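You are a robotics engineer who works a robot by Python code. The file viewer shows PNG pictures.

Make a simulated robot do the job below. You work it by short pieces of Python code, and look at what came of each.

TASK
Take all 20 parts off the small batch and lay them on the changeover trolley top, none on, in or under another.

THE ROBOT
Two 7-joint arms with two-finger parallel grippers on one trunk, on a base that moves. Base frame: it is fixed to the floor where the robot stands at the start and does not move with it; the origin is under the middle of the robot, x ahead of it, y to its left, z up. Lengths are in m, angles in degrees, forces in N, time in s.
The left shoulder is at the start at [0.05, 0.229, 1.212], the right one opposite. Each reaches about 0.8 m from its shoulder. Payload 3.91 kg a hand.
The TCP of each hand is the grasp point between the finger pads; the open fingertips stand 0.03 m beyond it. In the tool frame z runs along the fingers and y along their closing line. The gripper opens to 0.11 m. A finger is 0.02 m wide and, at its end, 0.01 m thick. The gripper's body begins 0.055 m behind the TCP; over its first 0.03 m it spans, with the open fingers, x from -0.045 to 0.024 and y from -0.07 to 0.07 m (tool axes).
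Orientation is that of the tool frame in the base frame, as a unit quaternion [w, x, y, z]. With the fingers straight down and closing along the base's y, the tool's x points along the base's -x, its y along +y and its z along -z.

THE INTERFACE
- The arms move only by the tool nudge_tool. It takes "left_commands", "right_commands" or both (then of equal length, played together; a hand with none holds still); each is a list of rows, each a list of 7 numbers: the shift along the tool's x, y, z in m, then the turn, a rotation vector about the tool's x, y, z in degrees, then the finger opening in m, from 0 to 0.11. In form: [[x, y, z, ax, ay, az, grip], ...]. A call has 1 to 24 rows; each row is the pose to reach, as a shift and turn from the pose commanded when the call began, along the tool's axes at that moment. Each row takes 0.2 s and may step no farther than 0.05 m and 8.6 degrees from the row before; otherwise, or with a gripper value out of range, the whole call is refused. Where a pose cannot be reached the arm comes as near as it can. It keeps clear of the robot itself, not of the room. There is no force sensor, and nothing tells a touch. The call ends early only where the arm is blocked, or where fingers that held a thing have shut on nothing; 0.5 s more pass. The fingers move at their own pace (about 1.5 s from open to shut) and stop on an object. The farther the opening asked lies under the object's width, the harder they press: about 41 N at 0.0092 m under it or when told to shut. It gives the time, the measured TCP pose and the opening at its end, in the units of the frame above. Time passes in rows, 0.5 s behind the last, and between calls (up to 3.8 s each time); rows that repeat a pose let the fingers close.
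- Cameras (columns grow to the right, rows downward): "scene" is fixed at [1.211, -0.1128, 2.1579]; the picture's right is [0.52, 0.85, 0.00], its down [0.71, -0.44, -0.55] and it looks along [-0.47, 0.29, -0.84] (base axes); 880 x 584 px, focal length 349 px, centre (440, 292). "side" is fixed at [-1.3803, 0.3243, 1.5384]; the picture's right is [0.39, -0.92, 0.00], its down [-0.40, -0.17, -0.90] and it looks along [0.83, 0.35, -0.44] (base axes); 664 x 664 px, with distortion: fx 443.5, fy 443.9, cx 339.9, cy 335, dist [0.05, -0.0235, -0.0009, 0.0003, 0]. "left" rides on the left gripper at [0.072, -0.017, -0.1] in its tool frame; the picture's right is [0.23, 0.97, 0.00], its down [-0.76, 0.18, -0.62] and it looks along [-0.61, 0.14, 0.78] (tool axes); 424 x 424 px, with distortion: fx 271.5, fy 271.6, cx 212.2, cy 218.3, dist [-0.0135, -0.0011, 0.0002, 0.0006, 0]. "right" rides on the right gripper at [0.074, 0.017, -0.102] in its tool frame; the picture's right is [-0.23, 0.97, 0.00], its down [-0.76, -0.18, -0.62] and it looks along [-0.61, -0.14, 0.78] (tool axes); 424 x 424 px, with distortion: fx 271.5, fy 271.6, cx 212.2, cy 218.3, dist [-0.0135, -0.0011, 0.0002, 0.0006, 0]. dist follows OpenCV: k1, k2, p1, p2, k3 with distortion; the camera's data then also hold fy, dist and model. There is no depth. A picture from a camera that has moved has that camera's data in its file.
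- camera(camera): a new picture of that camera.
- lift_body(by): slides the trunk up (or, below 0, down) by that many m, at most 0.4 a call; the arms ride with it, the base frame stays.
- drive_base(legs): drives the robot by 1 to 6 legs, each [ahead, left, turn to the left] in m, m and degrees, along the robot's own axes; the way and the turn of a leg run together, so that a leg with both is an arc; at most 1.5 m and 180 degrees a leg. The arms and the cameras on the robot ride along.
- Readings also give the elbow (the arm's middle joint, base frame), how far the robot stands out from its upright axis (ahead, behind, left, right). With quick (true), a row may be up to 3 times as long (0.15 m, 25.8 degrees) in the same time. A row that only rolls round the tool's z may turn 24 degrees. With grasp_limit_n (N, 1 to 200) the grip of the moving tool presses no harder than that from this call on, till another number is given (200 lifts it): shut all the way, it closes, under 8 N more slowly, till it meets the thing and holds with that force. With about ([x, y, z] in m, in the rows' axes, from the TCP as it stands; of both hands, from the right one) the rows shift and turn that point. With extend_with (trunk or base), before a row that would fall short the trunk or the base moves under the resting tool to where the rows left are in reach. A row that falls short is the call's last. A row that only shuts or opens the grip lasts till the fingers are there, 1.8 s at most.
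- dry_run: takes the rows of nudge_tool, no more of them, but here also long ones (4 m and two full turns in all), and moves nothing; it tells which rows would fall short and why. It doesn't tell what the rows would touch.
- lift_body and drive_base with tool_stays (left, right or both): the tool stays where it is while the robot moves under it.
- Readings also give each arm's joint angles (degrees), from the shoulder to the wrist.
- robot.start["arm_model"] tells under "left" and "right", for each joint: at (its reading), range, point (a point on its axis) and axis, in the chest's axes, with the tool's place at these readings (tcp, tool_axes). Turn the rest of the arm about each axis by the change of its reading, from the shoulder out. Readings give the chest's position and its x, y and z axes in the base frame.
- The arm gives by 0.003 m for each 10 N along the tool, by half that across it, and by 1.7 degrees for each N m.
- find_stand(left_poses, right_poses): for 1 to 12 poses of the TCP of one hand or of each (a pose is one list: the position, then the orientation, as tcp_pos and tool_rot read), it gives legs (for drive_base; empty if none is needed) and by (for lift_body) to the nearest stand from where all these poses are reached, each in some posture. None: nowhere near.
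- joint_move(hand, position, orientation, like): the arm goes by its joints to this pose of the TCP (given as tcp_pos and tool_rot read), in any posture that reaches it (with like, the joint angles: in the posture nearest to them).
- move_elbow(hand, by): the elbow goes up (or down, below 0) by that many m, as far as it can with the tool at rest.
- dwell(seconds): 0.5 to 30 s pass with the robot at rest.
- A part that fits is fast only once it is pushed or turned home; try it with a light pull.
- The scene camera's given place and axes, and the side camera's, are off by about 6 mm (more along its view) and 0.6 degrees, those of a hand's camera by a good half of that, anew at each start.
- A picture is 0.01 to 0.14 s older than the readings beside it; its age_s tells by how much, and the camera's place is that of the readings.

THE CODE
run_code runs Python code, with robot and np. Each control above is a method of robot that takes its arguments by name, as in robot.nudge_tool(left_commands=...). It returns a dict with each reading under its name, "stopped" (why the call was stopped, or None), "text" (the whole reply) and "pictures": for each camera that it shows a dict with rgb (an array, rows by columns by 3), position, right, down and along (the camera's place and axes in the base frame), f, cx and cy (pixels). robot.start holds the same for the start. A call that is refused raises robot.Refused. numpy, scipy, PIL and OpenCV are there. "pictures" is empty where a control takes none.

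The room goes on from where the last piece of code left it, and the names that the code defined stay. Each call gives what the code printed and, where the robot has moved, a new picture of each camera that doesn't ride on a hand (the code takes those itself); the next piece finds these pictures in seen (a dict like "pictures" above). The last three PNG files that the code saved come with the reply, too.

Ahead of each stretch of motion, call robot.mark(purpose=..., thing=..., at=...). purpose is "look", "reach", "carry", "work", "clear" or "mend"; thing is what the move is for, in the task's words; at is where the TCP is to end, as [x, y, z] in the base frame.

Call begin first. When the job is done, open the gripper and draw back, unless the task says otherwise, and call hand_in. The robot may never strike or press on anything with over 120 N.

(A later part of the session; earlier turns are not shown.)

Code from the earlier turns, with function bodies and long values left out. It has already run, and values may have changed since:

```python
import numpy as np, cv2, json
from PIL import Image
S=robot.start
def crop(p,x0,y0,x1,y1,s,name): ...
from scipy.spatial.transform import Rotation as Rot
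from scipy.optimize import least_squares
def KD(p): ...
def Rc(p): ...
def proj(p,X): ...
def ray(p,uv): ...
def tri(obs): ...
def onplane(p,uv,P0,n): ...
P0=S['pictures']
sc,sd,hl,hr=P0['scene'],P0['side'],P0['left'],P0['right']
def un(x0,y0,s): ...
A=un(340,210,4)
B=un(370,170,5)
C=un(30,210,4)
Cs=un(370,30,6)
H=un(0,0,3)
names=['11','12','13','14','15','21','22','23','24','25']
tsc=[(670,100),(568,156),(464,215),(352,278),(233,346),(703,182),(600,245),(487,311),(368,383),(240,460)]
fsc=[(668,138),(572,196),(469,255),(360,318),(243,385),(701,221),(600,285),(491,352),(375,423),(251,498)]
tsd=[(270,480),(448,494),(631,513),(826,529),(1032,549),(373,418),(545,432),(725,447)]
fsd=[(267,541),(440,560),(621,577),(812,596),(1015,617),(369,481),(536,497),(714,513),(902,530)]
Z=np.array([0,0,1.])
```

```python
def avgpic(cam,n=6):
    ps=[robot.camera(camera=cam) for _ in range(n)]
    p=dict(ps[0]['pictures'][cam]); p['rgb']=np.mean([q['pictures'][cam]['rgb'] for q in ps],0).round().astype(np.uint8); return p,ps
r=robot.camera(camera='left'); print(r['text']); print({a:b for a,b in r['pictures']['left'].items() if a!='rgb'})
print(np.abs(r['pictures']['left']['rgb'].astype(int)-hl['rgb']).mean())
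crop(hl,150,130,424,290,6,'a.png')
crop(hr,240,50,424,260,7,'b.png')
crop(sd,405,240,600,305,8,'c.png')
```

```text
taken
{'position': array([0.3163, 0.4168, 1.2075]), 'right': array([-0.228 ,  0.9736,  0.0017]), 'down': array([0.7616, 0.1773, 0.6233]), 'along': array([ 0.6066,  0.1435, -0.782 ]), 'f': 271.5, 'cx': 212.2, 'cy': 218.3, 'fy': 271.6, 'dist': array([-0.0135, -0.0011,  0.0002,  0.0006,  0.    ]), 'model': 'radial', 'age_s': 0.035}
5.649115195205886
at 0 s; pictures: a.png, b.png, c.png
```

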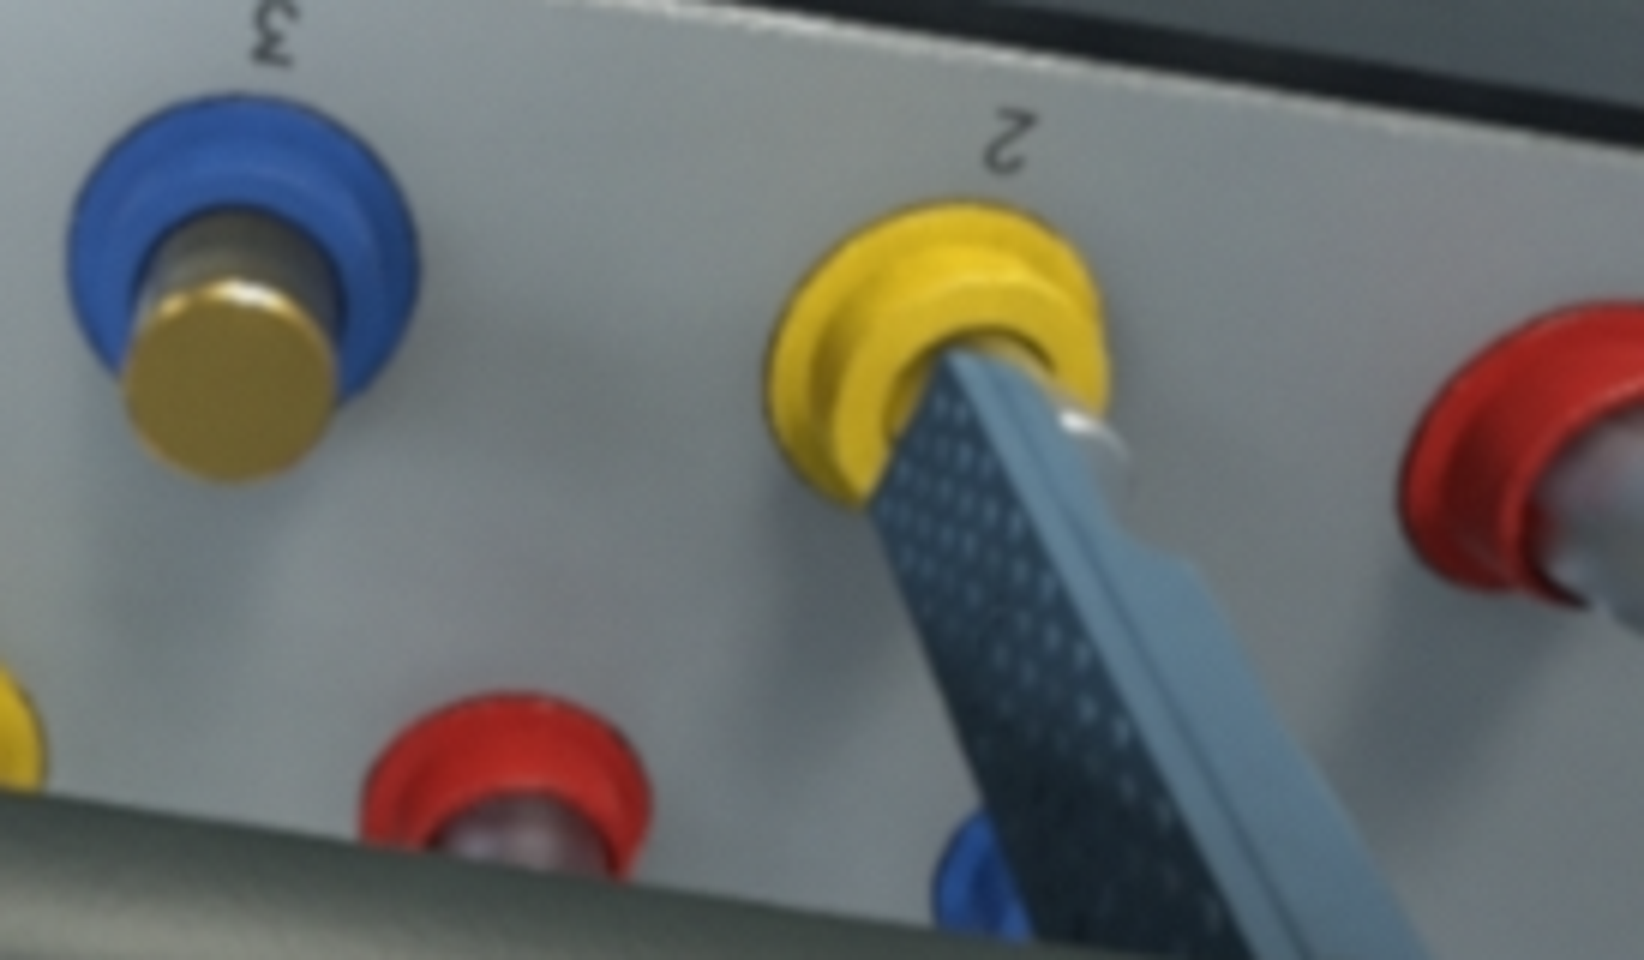

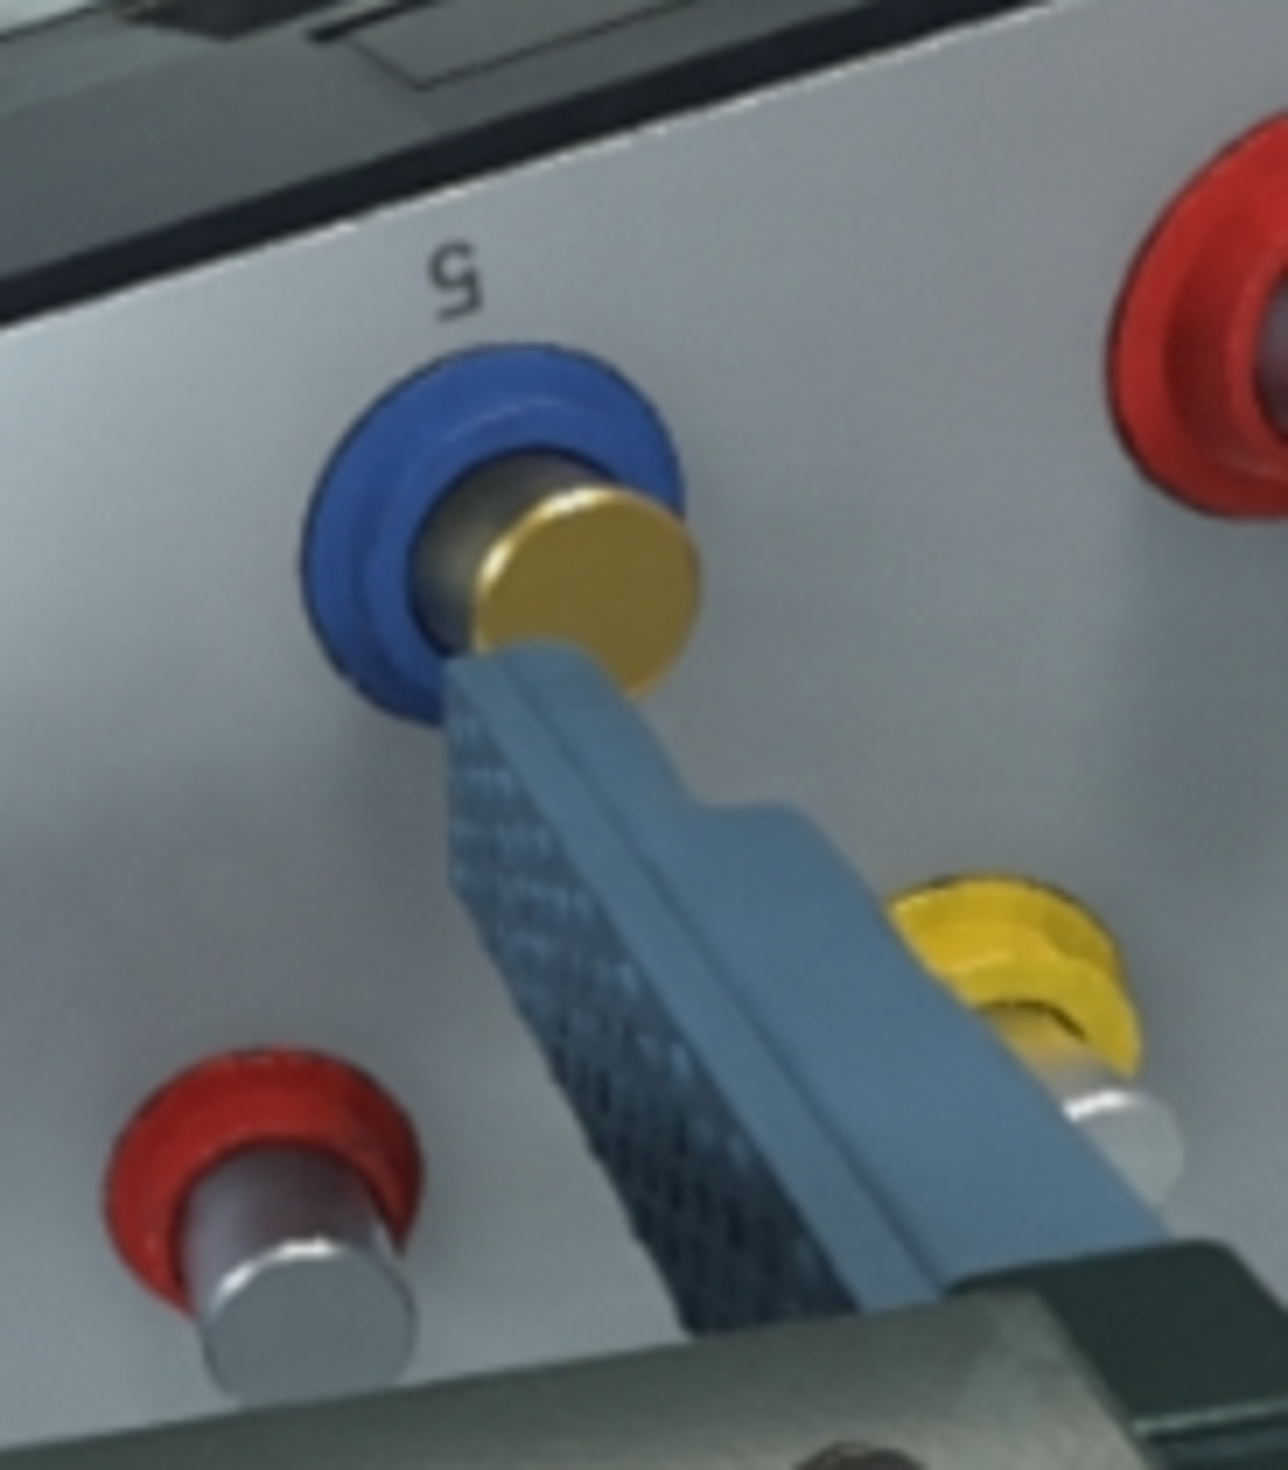

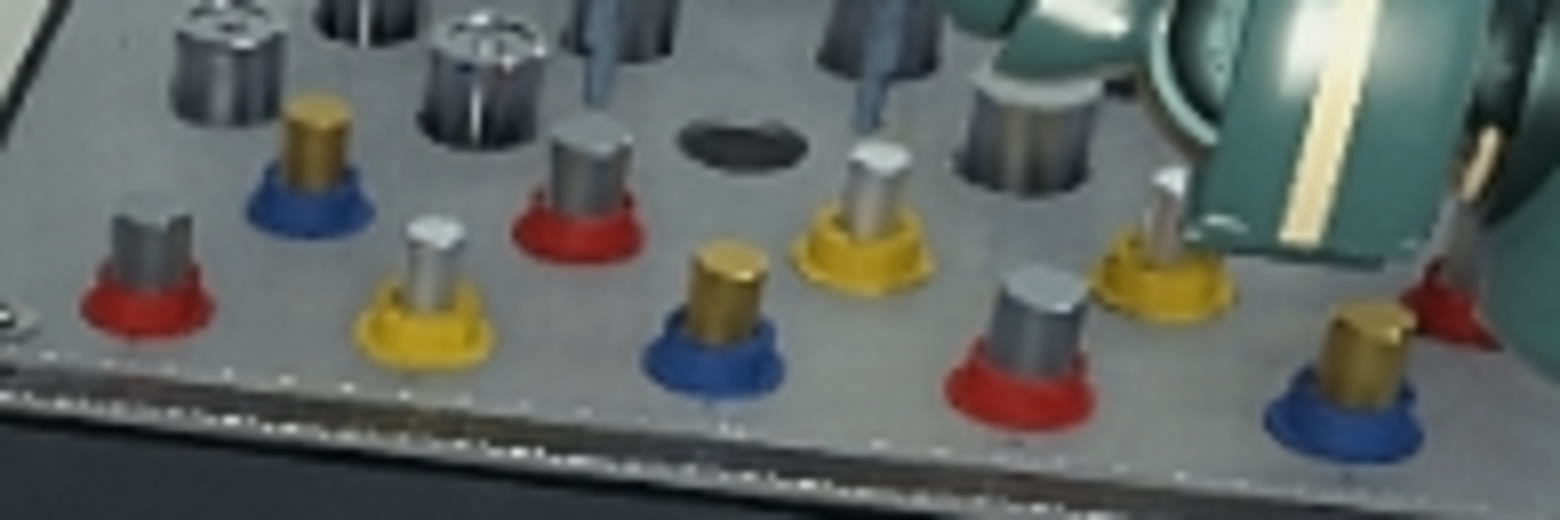

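```python
def q2R(q): return Rot.from_quat([q[1],q[2],q[3],q[0]]).as_matrix()
def R2q(R):
    q=Rot.from_matrix(R).as_quat(); return [float(q[3]),float(q[0]),float(q[1]),float(q[2])]
for h,p in (('left',hl),('right',hr)):
    T=np.array(S[h+'_tcp_pos']);R=q2R(S[h+'_tool_rot'])
    print(h,'cam in tool',R.T@(p['position']-T),'\n',Rc(p)@R)
    for y in(-.055,.055):
        for x in (.01,-.01):
            print(x,y,(proj(p,T+R@[x,y,.03])[0]+.5)*3)
def overlay(p,polys,box,s,name,cols=None):
    x0,y0,x1,y1=box
    im=np.array(Image.fromarray(p['rgb'][y0:y1,x0:x1]).resize(((x1-x0)*s,(y1-y0)*s),Image.BICUBIC))
    for i,X in enumerate(polys):
        X=np.atleast_2d(X)
        if (((X-p['position'])@Rc(p)[2])<0.02).any(): continue
        uv=(proj(p,X)+.5-[x0,y0])*s
        if np.abs(uv).max()>1e4: continue
        for u in uv: cv2.circle(im,(int(round(u[0]-.5)),int(round(u[1]-.5))),1,(0,255,0) if cols is None else cols[i],-1)
    if name: Image.fromarray(im).save(name)
    return im
def circ(c,n,r,N=36):
    n=np.array(n,float)/np.linalg.norm(n); a=np.cross([0,1,0],n); a/=np.linalg.norm(a); b=np.cross(n,a); t=np.arange(N)*2*np.pi/N
    return np.array(c)+r*(np.outer(np.cos(t),a)+np.outer(np.sin(t),b))
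def trayR(yaw,tilt): return (Rot.from_euler('z',yaw,degrees=True)*Rot.from_euler('y',-tilt,degrees=True)).as_matrix()
def pocket(t,nm):
    r=int(nm[0])-1;c=int(nm[1])-3
    return t[:3]+trayR(t[3],t[4])@np.array([r*t[6],-c*t[5]-(r%2)*t[7],0])
t0=np.array([.4745,.426,.918,3.7,11,.145,.1275,.068])
pol=[]
n0=trayR(3.7,11)[:,2]
for nm in names:
    c=pocket(t0,nm); pol+=[circ(c,n0,.035),circ(c+.017*n0,n0,.026),circ(c+.06*n0,n0,.018)]
def ftips(T,R,g=.11): return [np.array([T+R@[x,y,.03] for x in np.linspace(-.01,.01,5) for y in(-g/2,g/2)]+[T+R@[x,y,z] for x in(-.01,.01) for y in(-g/2,g/2) for z in np.linspace(-.03,.03,13)])]
overlay(hl,pol+ftips(np.array(S['left_tcp_pos']),q2R(S['left_tool_rot'])),(0,80,424,320),4,'a.png')
overlay(hr,pol+ftips(np.array(S['right_tcp_pos']),q2R(S['right_tool_rot'])),(0,50,424,320),4,'b.png')
overlay(sd,pol,(405,240,600,305),8,'c.png');
```

```text
left cam in tool [ 0.0724 -0.0155 -0.0997] 
 [[ 0.228   0.9736 -0.0017]
 [-0.7616  0.1773 -0.6233]
 [-0.6066  0.1435  0.782 ]]
0.01 -0.055 [316.9453 411.5231]
-0.01 -0.055 [317.9712 516.5899]
0.01 0.055 [933.1309 543.0548]
-0.01 0.055 [888.1729 628.2521]
right cam in tool [ 0.0739  0.0151 -0.0997] 
 [[-0.2263  0.9741  0.0009]
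 [-0.762  -0.1765 -0.6231]
 [-0.6068 -0.1417  0.7821]]
0.01 -0.055 [347.5673 549.4756]
-0.01 -0.055 [391.7297 633.7704]
0.01 0.055 [960.7358 419.9692]
-0.01 0.055 [959.3673 523.7953]
at 0 s; pictures: a.png, b.png, c.png
```

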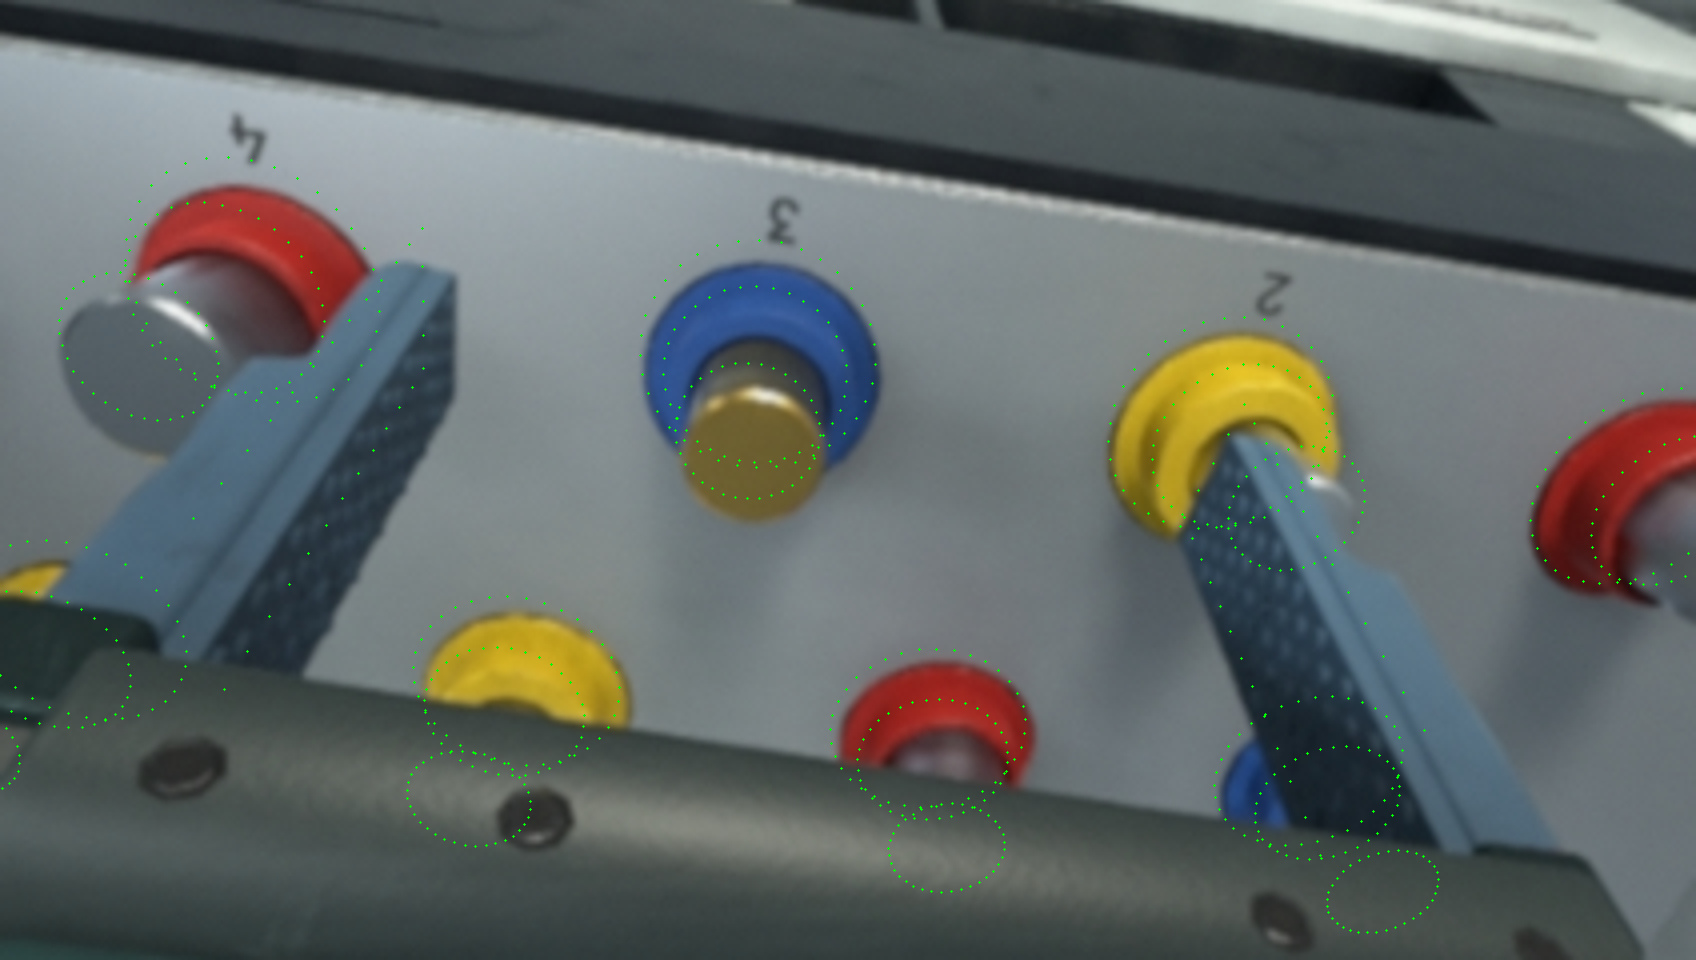

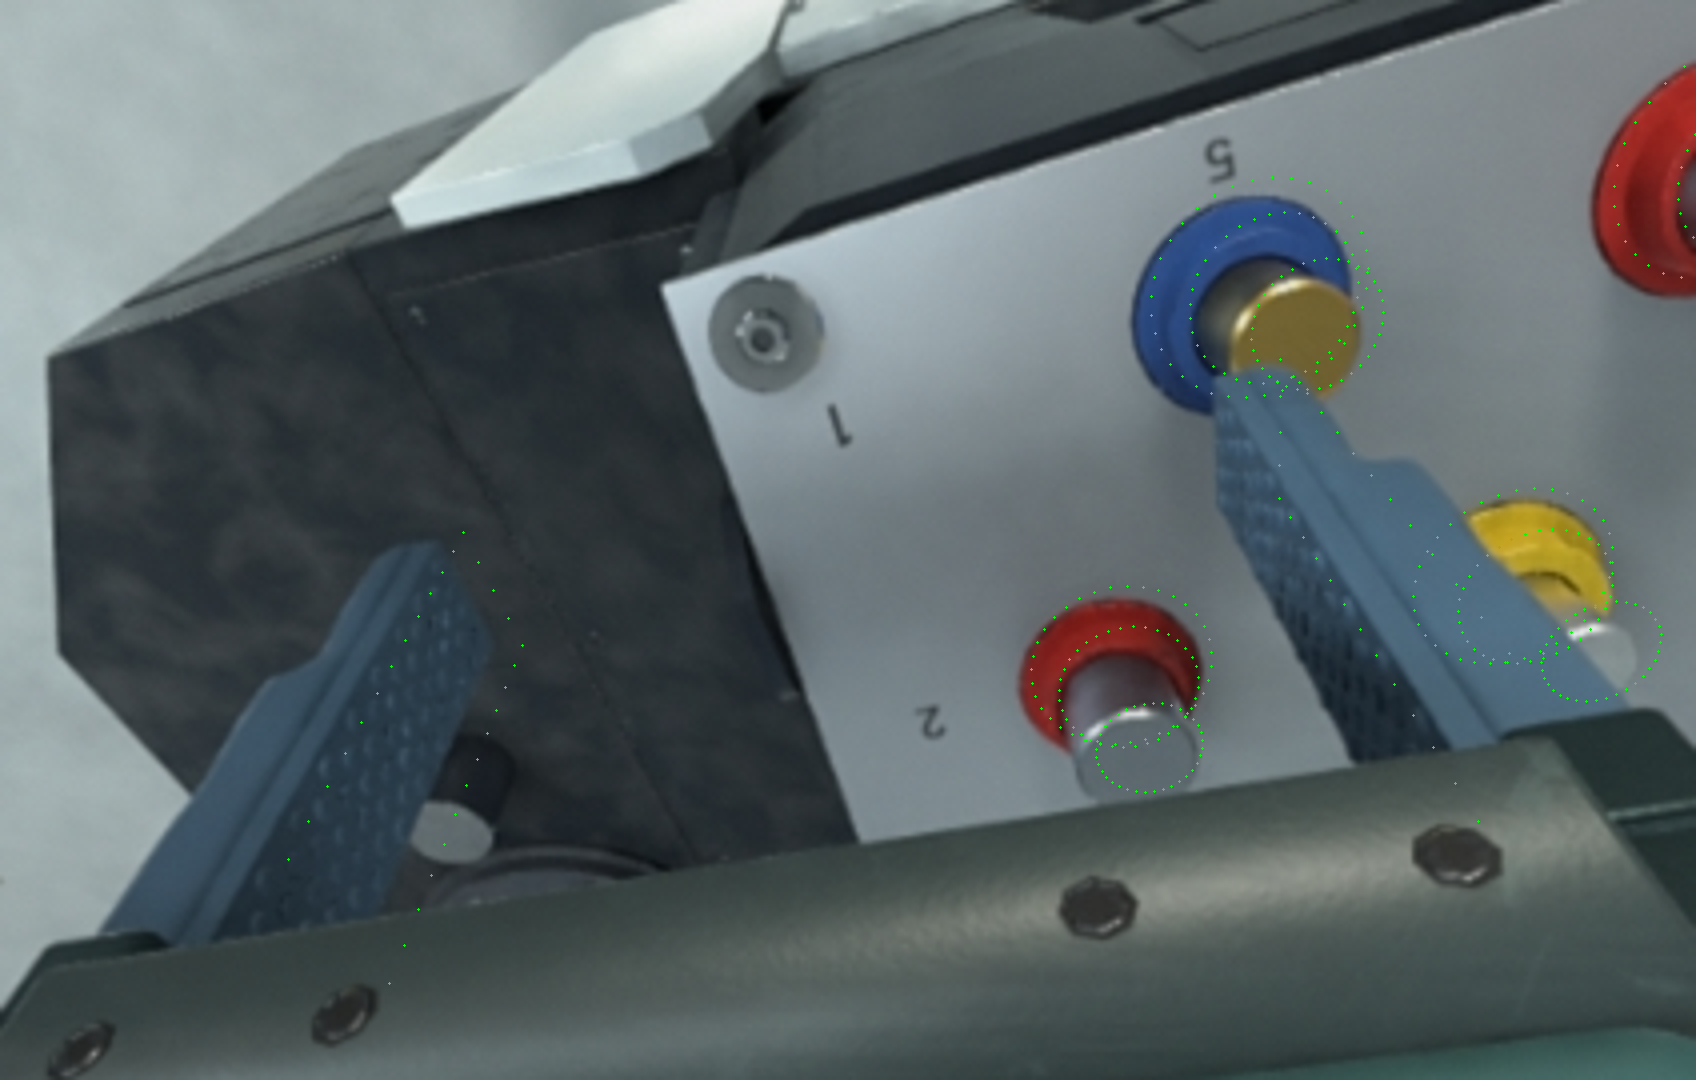

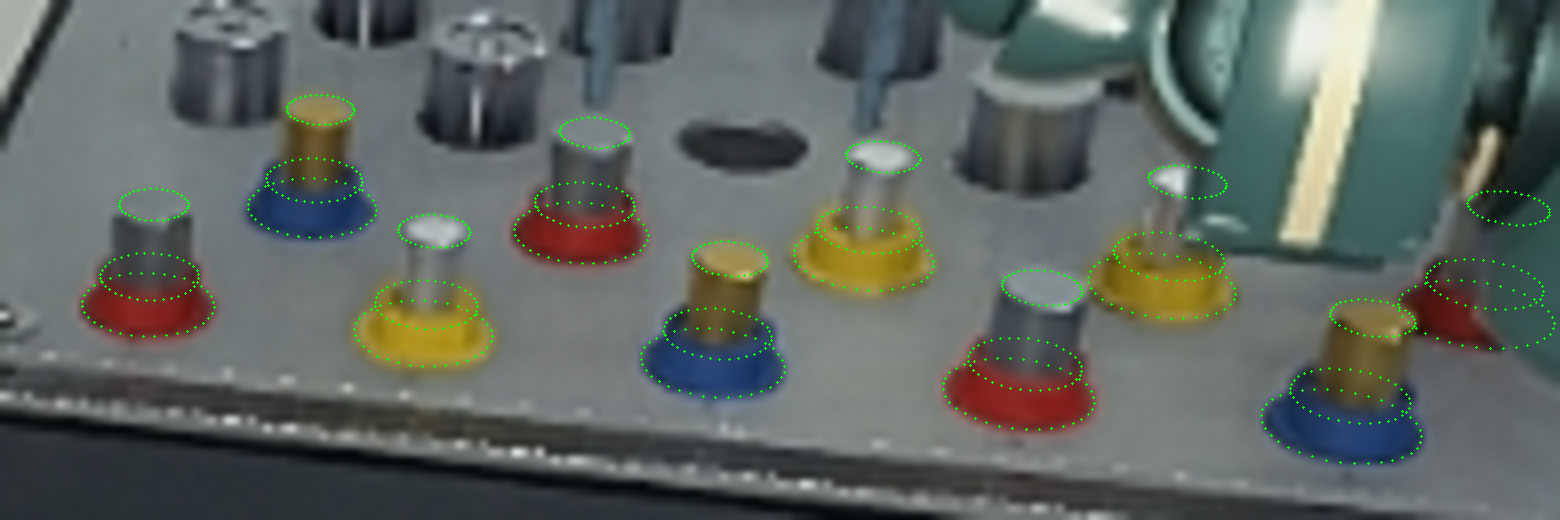

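```python
for nm,uv,y in [('lightbar',(632,405),0),('backplate top',(655,232),0),('backplate low',(655,308),0),('pelvis plate back',(635,386),0),('hipL',(556,381),.2),('kneeL',(536,440),.17),('toeL',(525,538),.125)]:
    print(nm,onplane(sd,uv,[0,y,0],[0,1,0]))
print(onplane(sd,(525,538),[0,0,0.03],Z))
yawT=3.8
RT=Rot.from_euler('z',yawT,degrees=True).as_matrix()
TC=np.array([-0.5665,0.7775,0.848]) # middle of the trolley's front edge
Rdown=np.array([[-1,0,0],[0,1,0],[0,0,-1.]])
def Rz(a): return Rot.from_euler('z',a,degrees=True).as_matrix()
def troll(u,v,z=0): return TC+RT@np.array([u,v,z])
q=R2q(Rz(93.8)@Rdown)
for v in (0.06,0.3):
    r=robot.find_stand(left_poses=[list(troll(-.15,v,.08))+q],right_poses=[list(troll(.15,v,.08))+q]); print(r['text'])
AM=S['arm_model']
def fk(h,qd,full=False):
    m=AM[h]; R=np.eye(3); t=np.zeros(3); pts=[]
    for i in range(7):
        p=np.array(m['point'][i]);a=np.array(m['axis'][i]);a=a/np.linalg.norm(a)
        pts.append(R@p+t)
        Ri=Rot.from_rotvec(a*np.radians(qd[i]-m['at'][i])).as_matrix()
        t=t+R@(p-Ri@p); R=R@Ri
    T=R@np.array(m['tcp'])+t; RR=R@np.array(m['tool_axes']).T
    return (T,RR,np.array(pts)) if full else (T,RR)
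for h in('left','right'):
    for e in (2,10,20,30,45,60,90,120,144):
        qd=list(AM[h]['at']);qd[3]=e; T,RR,pts=fk(h,qd,True); print(h,e,np.linalg.norm(pts[5]-pts[1]).round(3),end=' | ')
    print()
```

```text
lightbar [-0.1541  0.      0.8431]
backplate top [0.1742 0.     1.2333]
backplate low [-0.07    0.      1.0903]
pelvis plate back [-0.1254  0.      0.8859]
hipL [-0.2624  0.2     0.9304]
kneeL [0.1704 0.17   0.4265]
toeL [ 0.1798  0.125  -0.0923]
[0.0628 0.1399 0.03  ]
legs: [[-0.525, 0.45, 0.0], [0.0, 0.0, 60.0]]
by: 0.0
legs: None
by: None
left 2 0.611 | left 10 0.611 | left 20 0.608 | left 30 0.6 | left 45 0.579 | left 60 0.548 | left 90 0.46 | left 120 0.34 | left 144 0.227 | 
right 2 0.611 | right 10 0.611 | right 20 0.608 | right 30 0.6 | right 45 0.579 | right 60 0.548 | right 90 0.46 | right 120 0.34 | right 144 0.227 |
at 0 s; pictures: scene, side
```

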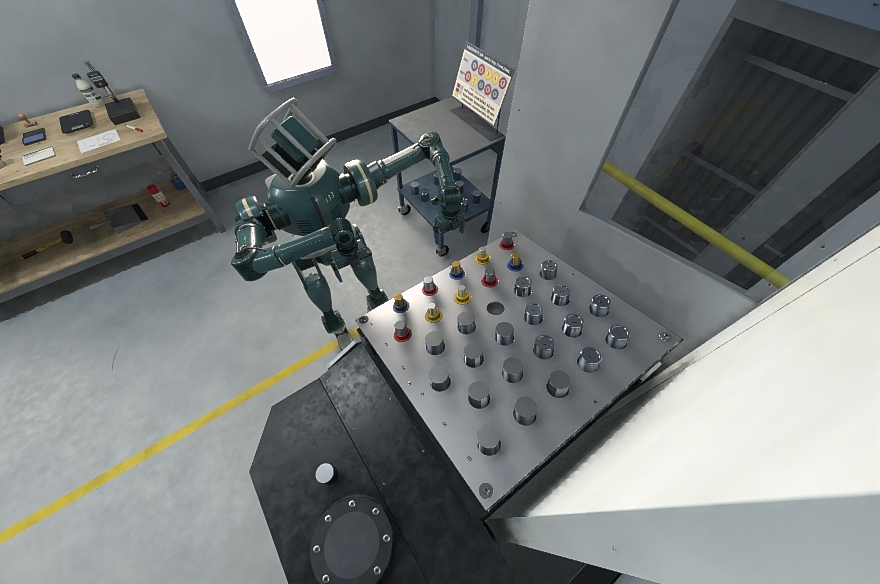

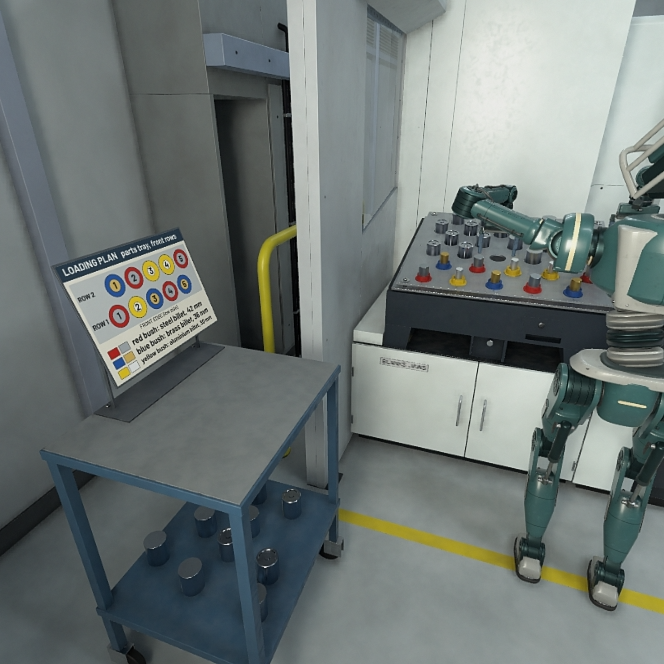

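```python
def Ry(a): return Rot.from_euler('y',a,degrees=True).as_matrix()
for lean in (0,15):
  q=R2q(Rz(93.8)@Ry(-lean)@Rdown)
  for v in (0.15,0.2,0.24,0.27,0.31):
    r=robot.find_stand(left_poses=[list(troll(-.15,v,.08))+q],right_poses=[list(troll(.15,v,.08))+q]); print(lean,v,r['text'].replace('\n',' '))
```

```text
0 0.15 legs: [[-0.45, 0.45, 0.0], [0.0, 0.0, 90.0]] by: 0.0
0 0.2 legs: [[-0.6, 0.45, 0.0], [0.0, 0.0, 90.0]] by: -0.1
0 0.24 legs: [[-0.525, 0.45, 0.0], [0.0, 0.0, 90.0]] by: -0.1
0 0.27 legs: [[-0.525, 0.45, 0.0], [0.0, 0.0, 90.0]] by: -0.1
0 0.31 legs: None by: None
15 0.15 legs: [[-0.375, 0.45, 0.0], [0.0, 0.0, 90.0]] by: 0.0
15 0.2 legs: [[-0.45, 0.45, 0.0], [0.0, 0.0, 90.0]] by: -0.1
15 0.24 legs: [[-0.6, 0.45, 0.0], [0.0, 0.0, 90.0]] by: 0.0
15 0.27 legs: [[-0.525, 0.45, 0.0], [0.0, 0.0, 90.0]] by: -0.1
15 0.31 legs: [[-0.525, 0.45, 0.0], [0.0, 0.0, 90.0]] by: -0.1
at 0 s; pictures: scene, side
```

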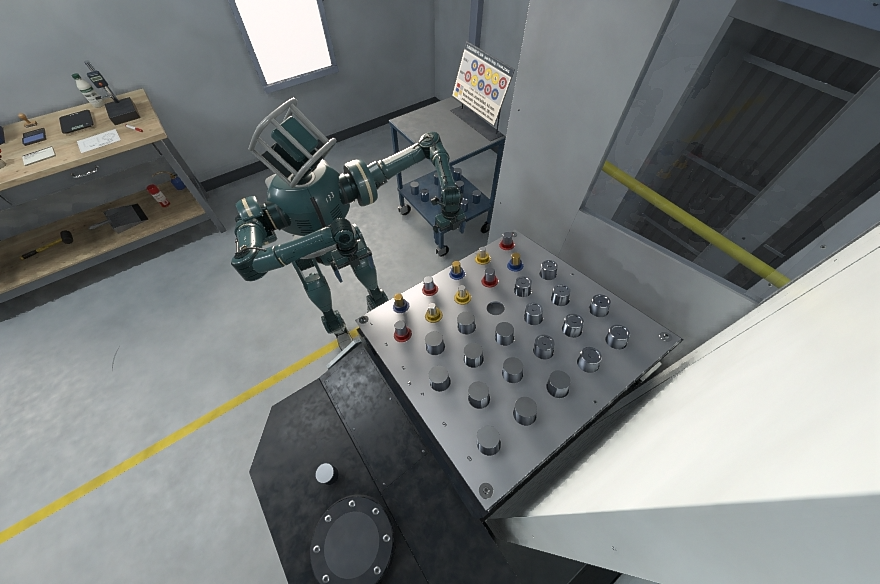

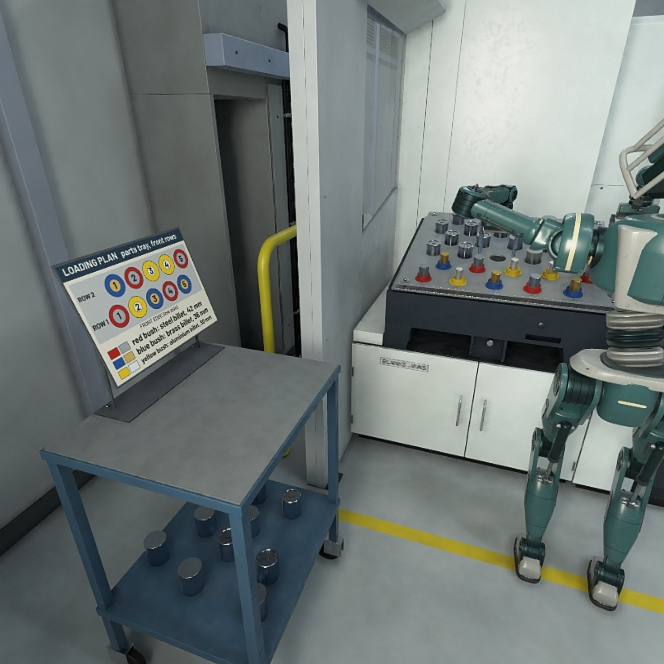

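```python
hl2,_=avgpic('left',4); hr2,_=avgpic('right',4)
def tile(items,name,s=12,w=40):
    ims=[]
    for p,(u,v) in items:
        x0=int(u-w/2);y0=int(v-w/2); a=p['rgb'][y0:y0+w,x0:x0+w].astype(float); a=(a-a.min())/(a.max()-a.min())*255
        ims.append(np.array(Image.fromarray(a.astype(np.uint8)).resize((w*s,w*s),Image.BICUBIC))); print(x0,y0)
    Image.fromarray(np.vstack([np.hstack(ims[:2]),np.hstack(ims[2:])])).save(name)
tile([(hl2,(108,162)),(hl2,(305,202)),(hr2,(112,198)),(hr2,(310,158))],'a.png',12,56)
def blob(p,uv,r=15):
    g=cv2.GaussianBlur(p['rgb'].astype(np.float32).mean(2),(0,0),.7); u,v=int(uv[0]),int(uv[1]); x0=max(u-r,0)
    a=cv2.resize(g[v-r:v+r+1,x0:u+r+1],None,fx=4,fy=4,interpolation=cv2.INTER_CUBIC)
    yy,xx=np.mgrid[:a.shape[0],:a.shape[1]]; b=np.zeros(a.shape,bool);b[:6]=b[-6:]=True;b[:,:6]=b[:,-6:]=True
    M=np.c_[np.ones(b.sum()),xx[b],yy[b]]; c=np.linalg.lstsq(M,a[b],rcond=None)[0]; bg=c[0]+c[1]*xx+c[2]*yy
    m=(a<0.72*bg).astype(np.uint8); cs,_=cv2.findContours(m,cv2.RETR_EXTERNAL,cv2.CHAIN_APPROX_NONE); c=max(cs,key=cv2.contourArea)
    e=cv2.fitEllipse(cv2.convexHull(c)); return (x0+(e[0][0]+.5)/4-.5,v-r+(e[0][1]+.5)/4-.5),np.array(e[1])/4
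scr={}
for h,p,L in(('left',hl2,[(137,817),(401,853),(961,931),(1160,957)]),('right',hr2,[(60,937),(259,910),(823,830),(1093,791)])):
    scr[h]=[]
    for uv in L:
        b=blob(p,H(*uv)); print(h,H(*uv),b); scr[h].append(b[0])
```

```text
80 134
277 174
84 170
282 130
left (45.166666666666664, 271.8333333333333) ((45.221221923828125, 272.17897033691406), array([13.5261, 22.4923]))
left (133.16666666666666, 283.8333333333333) ((133.4054946899414, 284.70384788513184), array([14.1633, 17.7457]))
left (319.8333333333333, 309.8333333333333) ((319.6440486907959, 309.8027572631836), array([ 8.6879, 15.2609]))
left (386.1666666666667, 318.5) ((383.14979362487793, 315.660608291626), array([3.7341, 7.4173]))
right (19.5, 311.8333333333333) ((19.660850524902344, 312.59000968933105), array([ 9.2878, 21.2364]))
right (85.83333333333333, 302.8333333333333) ((85.71117973327637, 303.42959785461426), array([11.0687, 19.6545]))
right (273.8333333333333, 276.1666666666667) ((274.1057376861572, 276.82395362854004), array([14.8218, 18.0452]))
right (363.8333333333333, 263.1666666666667) ((364.0404224395752, 263.95879554748535), array([13.9938, 22.109 ]))
at 0 s; pictures: a.png
```

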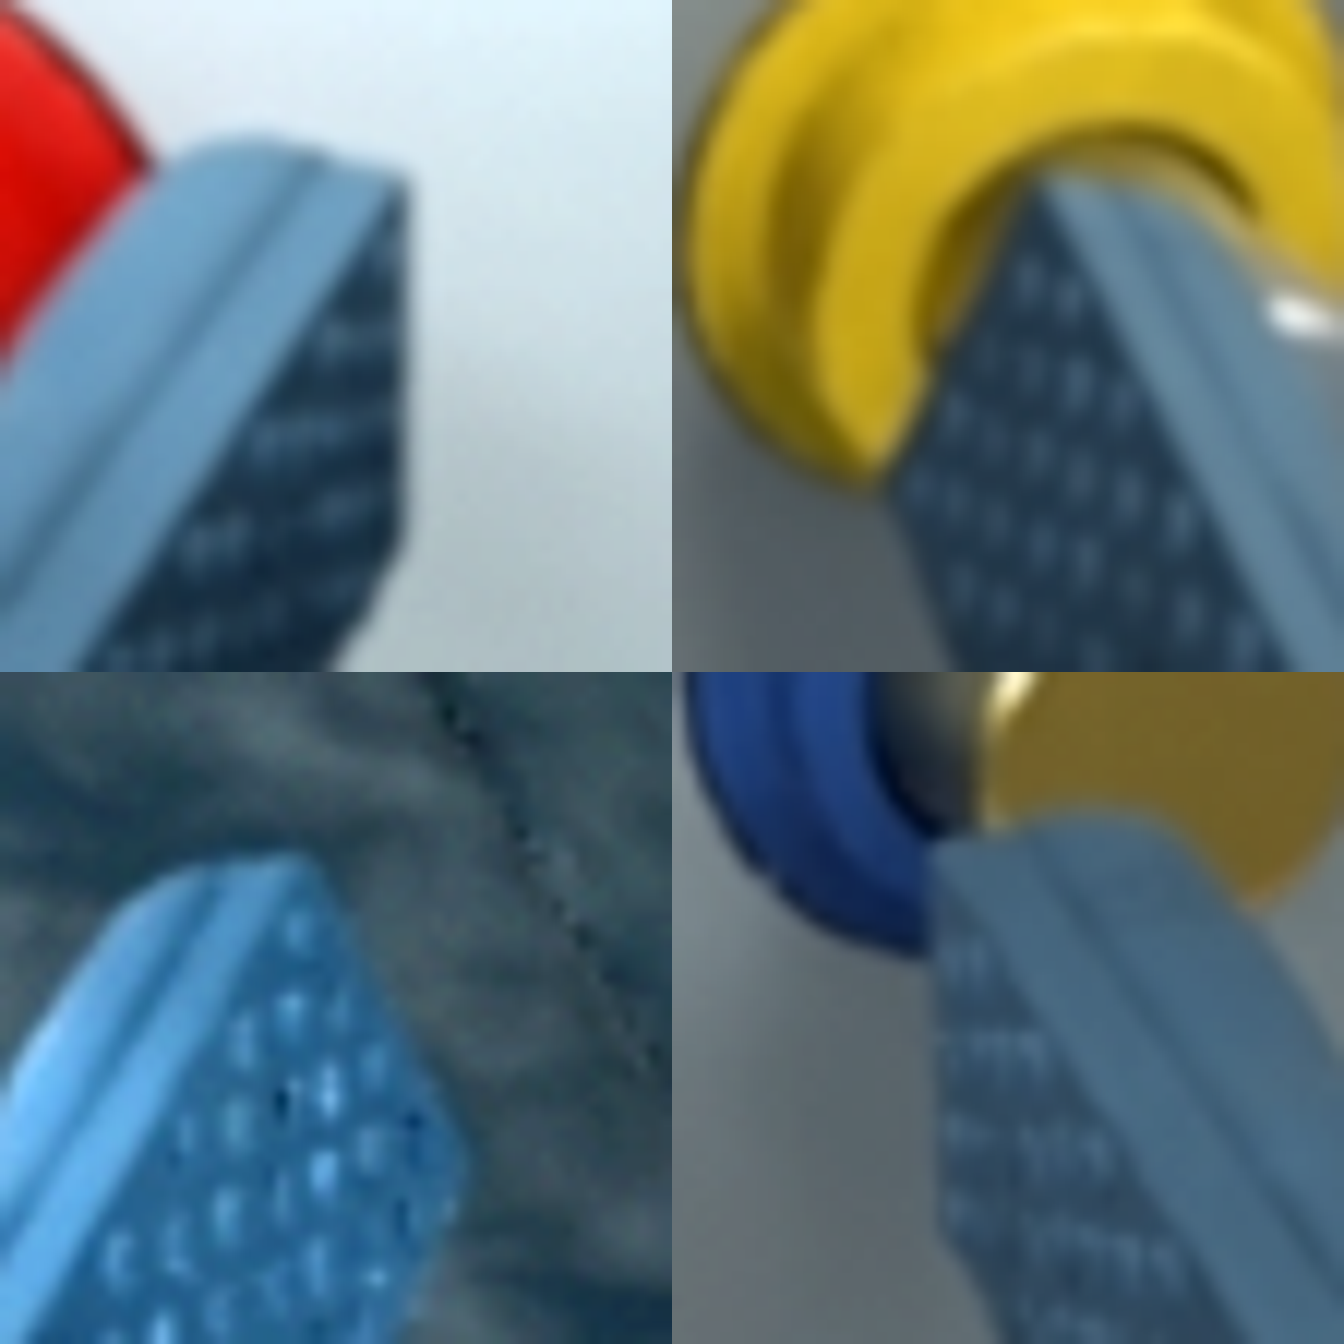

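```python
from scipy.ndimage import map_coordinates
col=dict(zip(names,'rybrbbryyr')); dia={'r':.042,'b':.036,'y':.030}
fc={'left':[(113.67,147.8),(113.5,179.2),(306.6,187.8),(294.2,214.5)],'right':[(109.3,184.3),(122.8,211.2),(302.8,143.75),(303.7,175.8)]}
scr['left'][2]=(320.0,310.4); scr['left'][3]=(386.3,319.1)
HE0={}
for h,p in (('left',hl),('right',hr)):
    T=np.array(S[h+'_tcp_pos']);R=q2R(S[h+'_tool_rot']); HE0[h]=(R.T@(p['position']-T),Rc(p)@R)
INTR={'left':hl,'right':hr,'scene':sc,'side':sd}
def mkcam(name,pos,Rm,rgb=None):
    p={k:v for k,v in INTR[name].items() if k in('f','cx','cy','fy','dist')}; p.update(position=pos,right=Rm[0],down=Rm[1],along=Rm[2],rgb=rgb); return p
def camof(name,d,T=None,R=None,rgb=None):
    dR=Rot.from_rotvec(d[3:6]).as_matrix()
    if name in HE0:
        pos=T+R@(HE0[name][0]+d[:3]); Rm=dR@HE0[name][1]@R.T
    else:
        pos=INTR[name]['position']+d[:3]; Rm=dR@Rc(INTR[name])
    return mkcam(name,pos,Rm,rgb)
def chroma(rgb,c):
    a=rgb.astype(np.float32); r,g,b=a[...,0],a[...,1],a[...,2]
    return {'r':r-(g+b)/2,'y':(r+g)/2-b,'b':b-(r+g)/2}[c]
def hitcyl(P,Cm,c,n,r,h0,h1):
    d=Cm-P; hs=np.linspace(h0,h1,12); hp=(P-c)@n; t=(hs-hp)/(d@n); t=t[t>1e-6]
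    X=P+np.outer(t,d)-c; X=X-np.outer(X@n,n); return (np.linalg.norm(X,axis=1)<r).any()
def gripmask(p,T,R,g,held=None):
    m=np.zeros(p['rgb'].shape[:2],np.uint8)
    def box(xs,ys,zs):
        X=np.array([T+R@[x,y,z] for x in xs for y in ys for z in zs]); cv2.fillConvexPoly(m,cv2.convexHull(proj(p,X).round().astype(np.int32)),1)
    for s in(-1,1):
        box((-.012,.012),(s*(g/2-.002),s*(g/2+.013)),(0,.033)); box((-.012,.012),(s*(g/2-.002),s*(g/2+.021)),(-.055,.008))
    if held: box((-held[0],held[0]),(-held[0],held[0]),held[1:])
    uv=proj(p,[T+R@[.024,y,-.053] for y in(-.06,.06)]); k=(uv[1,1]-uv[0,1])/(uv[1,0]-uv[0,0]); yy,xx=np.mgrid[:424,:424]; m[yy>uv[0,1]+k*(xx-uv[0,0])]=1
    return cv2.dilate(m,np.ones((7,7),np.uint8))
def edges(p,t,which,billets,mask=None,w=6,rf=.0345):
    n=trayR(t[3],t[4])[:,2]; out=[]; Hh,Ww=p['rgb'].shape[:2]
    for nm in which:
        c=pocket(t,nm); X=circ(c,n,rf,48)
        if (((X-p['position'])@Rc(p)[2])<0.05).any(): continue
        cc=(c-p['position'])@Rc(p).T
        if np.hypot(cc[0],cc[1])/cc[2]>1.5: continue
        uv=proj(p,X); ch=chroma(p['rgb'],col[nm]); pts=[]
        for i in range(48):
            if hitcyl(X[i],p['position'],c,n,.029,0,.018): continue
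            if any(hitcyl(X[i],p['position'],pocket(t,b),n,dia[col[b]]/2+.005,0,.063) for b in billets): continue
            tg=uv[(i+1)%48]-uv[i-1]; nr=np.array([tg[1],-tg[0]]); nr/=np.linalg.norm(nr)
            if nr@(uv[i]-uv.mean(0))<0: nr=-nr
            s=np.arange(-w-2,w+2.01,.25); q=uv[i]+np.outer(s,nr)
            if q.min()<1 or q[:,0].max()>Ww-2 or q[:,1].max()>Hh-2: continue
            if mask is not None and mask[q[:,1].round().astype(int),q[:,0].round().astype(int)].any(): continue
            v=map_coordinates(ch,[q[:,1],q[:,0]],order=1); gr=v[:-6]-v[6:]; j=np.argmax(gr[5:-5])+8
            hi=v[max(j-8,0)];lo=v[min(j+8,len(v)-1)]
            if hi-lo<20 or lo>25: continue
            seg=v[max(j-8,0):j+9]; mid=(hi+lo)/2; k=np.argmax(seg<mid); sj=s[max(j-8,0)+k-1]+.25*(seg[k-1]-mid)/(seg[k-1]-seg[k])
            pts.append(uv[i]+sj*nr)
        if len(pts)>=5: out.append((nm,np.array(pts)))
    return out
def normpts(name,uv):
    K,D=KD(INTR[name]); n=cv2.undistortPoints(np.array(uv,float).reshape(-1,1,2),K,D)[:,0]; return np.c_[n,np.ones(len(n))]
def circres(p,nn,c,n,r):
    d=nn@np.array([p['right'],p['down'],p['along']]); tt=((c-p['position'])@n)/(d@n); X=p['position']+d*tt[:,None]-c; rr=np.linalg.norm(X,axis=1); e=X/rr[:,None]
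    tg=np.cross(n,e); m=np.cross(tg,d); m/=np.linalg.norm(m,axis=1)[:,None]
    return (rr-r)*np.abs((m*e).sum(1))/tt*p['f']
CAMS=['scene','side','left','right']
# x: tray 8, rf, htop, cams 24, gripper 7
x=np.r_[t0,.0345,.06,np.zeros(24),.01,.055,.03,.024,-.062,.02,.042]
x[0]+=.004
def cd(x,name): i=10+6*CAMS.index(name); return x[i:i+6]
views=[]
def addview(name,rgb,T=None,R=None,g=.11,which=names,billets=names,w=4,held=None,tops=None,xx=None,add=True):
    xx=x if xx is None else xx
    p=camof(name,cd(xx,name),T,R,rgb); m=gripmask(p,T,R,g,held) if name in HE0 else None
    e=edges(p,xx[:8],which,billets,m,w,xx[8]); v=dict(name=name,rgb=rgb,T=T,R=R,g=g,e=[(nm,uv,normpts(name,uv)) for nm,uv in e],tops=tops or [])
    if add: views.append(v)
    return v
def vcam(x,v,dv=np.zeros(6)):
    if v['name'] in HE0: return camof(v['name'],cd(x,v['name']),v['T']+dv[:3],Rot.from_rotvec(dv[3:]).as_matrix()@v['R'],v['rgb'])
    return camof(v['name'],cd(x,v['name']),rgb=v['rgb'])
def rob(r): return np.sign(r)*np.sqrt(2*(np.sqrt(1+r*r)-1))
def resid(z,det=False):
    x=z[:41]; out=[]; n=trayR(x[3],x[4])[:,2]; PK={nm:pocket(x[:8],nm) for nm in names}
    for k,v in enumerate(views):
        dv=z[41+6*k:47+6*k]; p=vcam(x,v,dv); rs=[]
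        for nm,uv,nn in v['e']:
            r=circres(p,nn,PK[nm],n,x[8]); rs.append(r); out.append(rob(r/.4)*.4)
        for nm,uv in v['tops']: out.append((proj(p,PK[nm]+x[9]*n)[0]-uv)/(1.2 if v['name'] in HE0 else .4))
        out.append(dv/np.r_[[.0006]*3,[.002]*3])
        if det and rs: print(v['name'],[nm for nm,_,_ in v['e']],np.concatenate(rs).std().round(2),dv)
    for c in CAMS:
        d=cd(x,c); s=1 if c not in HE0 else .6; Rm=HE0[c][1] if c in HE0 else Rc(INTR[c]); out.append(Rm@d[:3]/(np.array([.005,.005,.009])*s)); out.append(d[3:]/(np.radians(.45)*s))
    w,g,zt,xs,zs,y1,y2=x[34:41]
    for h in HE0:
        p=camof(h,cd(x,h),np.zeros(3),np.eye(3)); r1=(proj(p,[[w,-g,zt],[-w,-g,zt],[w,g,zt],[-w,g,zt]])-fc[h]).ravel(); r2=(proj(p,[[xs,y,zs] for y in(-y2,-y1,y1,y2)])-scr[h]).ravel()
        out+= [r1/.5,r2/.5]
        if det: print(h,r1,r2)
    out.append((x[34:41]-[.01,.055,.03,.024,-.062,.02,.042])/[.0005,.0005,.001,.003,.01,.02,.02])
    return np.concatenate(out)
def bundle():
    global x,zz
    z=np.r_[x,np.zeros(6*len(views))]; s=least_squares(resid,z,x_scale='jac',max_nfev=25); zz=s.x; x=s.x[:41].copy(); resid(s.x,True)
    sg=np.sqrt(np.diag(np.linalg.inv(s.jac.T@s.jac)))
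    print('tray',x[:10],'\nsig ',sg[:10]); 
    for c in CAMS: print(c,cd(x,c)[:3],np.degrees(cd(x,c)[3:]))
    print('grip',x[34:])
for it in range(2):
    views.clear()
    addview('scene',sc['rgb'],w=2,tops=[(names[i],A(*tsc[i])) for i in range(10)])
    addview('side',sd['rgb'],which=names[:8],w=2,tops=[(names[i],B(*tsd[i])) for i in range(8)])
    addview('left',hl2['rgb'],np.array(S['left_tcp_pos']),Rdown,w=6 if it==0 else 2,tops=[('13',H(565,581))])
    addview('right',hr2['rgb'],np.array(S['right_tcp_pos']),Rdown,w=6 if it==0 else 2)
    bundle()
```

```text
scene ['11', '12', '13', '14', '15', '21', '22', '23', '24', '25'] 0.14 [ 0.  0. -0. -0.  0.  0.]
side ['11', '12', '13', '14', '15', '21', '22', '23'] 0.14 [ 0. -0. -0.  0. -0. -0.]
left ['11', '12', '13', '14', '22', '23'] 0.18 [ 0.      0.0001  0.0001 -0.0003 -0.0002 -0.0002]
right ['14', '15', '25'] 0.19 [-0.     -0.     -0.0001 -0.0003  0.0001  0.0002]
left [ 0.0736  0.1176 -0.013   0.2935  0.6019  0.1743 -0.6838 -0.6093] [-0.0892 -0.1501  0.0489 -0.0969  0.0971  0.0234 -0.0856  0.212 ]
right [-0.4352  0.0503  0.2956 -0.4398  0.2355  0.0542  0.1307  0.2081] [-0.0616  0.1446  0.1271  0.1235  0.0417 -0.0025 -0.1517 -0.1783]
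tray [ 0.4735  0.4256  0.9242  4.0754 11.0573  0.1447  0.127   0.0669  0.0345  0.0608] 
sig  [0.0012 0.0008 0.0019 0.1284 0.2404 0.0004 0.0005 0.0004 0.0002 0.0006]
scene [ 0.0004 -0.0031  0.002 ] [-0.1581 -0.0877  0.4122]
side [ 0.0015 -0.0002  0.0013] [-0.1354 -0.0092  0.0223]
left [ 0.007  -0.0028 -0.0037] [ 0.0639  0.0521 -0.0824]
right [ 0.0019  0.0067 -0.0043] [-0.1316 -0.0379  0.1361]
grip [ 0.0097  0.0547  0.0302  0.0229 -0.0621  0.0247  0.045 ]
scene ['11', '12', '13', '14', '15', '21', '22', '23', '24', '25'] 0.14 [-0. -0.  0.  0.  0.  0.]
side ['11', '12', '13', '14', '15', '21', '22', '23'] 0.15 [ 0.  0. -0.  0. -0.  0.]
left ['11', '12', '13', '14', '22', '23'] 0.18 [ 0.      0.0001  0.     -0.0004 -0.0003 -0.0002]
right ['14', '15', '25'] 0.19 [-0.     -0.     -0.0001 -0.0002  0.0001  0.0002]
left [ 0.0734  0.1204 -0.0069  0.2948  0.6074  0.1684 -0.6789 -0.6137] [-0.0848 -0.1534  0.041  -0.099   0.0874  0.0275 -0.0801  0.2204]
right [-0.4332  0.0506  0.2991 -0.4388  0.2411  0.0568  0.1314  0.2093] [-0.068   0.1535  0.1332  0.127   0.0446 -0.0087 -0.1589 -0.1879]
tray [ 0.4734  0.4255  0.9244  4.0867 11.0541  0.1447  0.1269  0.0669  0.0345  0.0607] 
sig  [0.0012 0.0008 0.0019 0.1191 0.2358 0.0004 0.0005 0.0004 0.0002 0.0006]
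scene [ 0.0004 -0.0029  0.0018] [-0.1586 -0.0787  0.4155]
side [ 0.0017 -0.0002  0.0015] [-0.1286 -0.0112  0.0285]
left [ 0.007  -0.0027 -0.0037] [ 0.0738  0.0643 -0.0817]
right [ 0.0019  0.0067 -0.0043] [-0.1221 -0.048   0.1336]
grip [ 0.0097  0.0547  0.0302  0.023  -0.0622  0.0246  0.045 ]
at 0 s; pictures: none, as the robot has not moved
```

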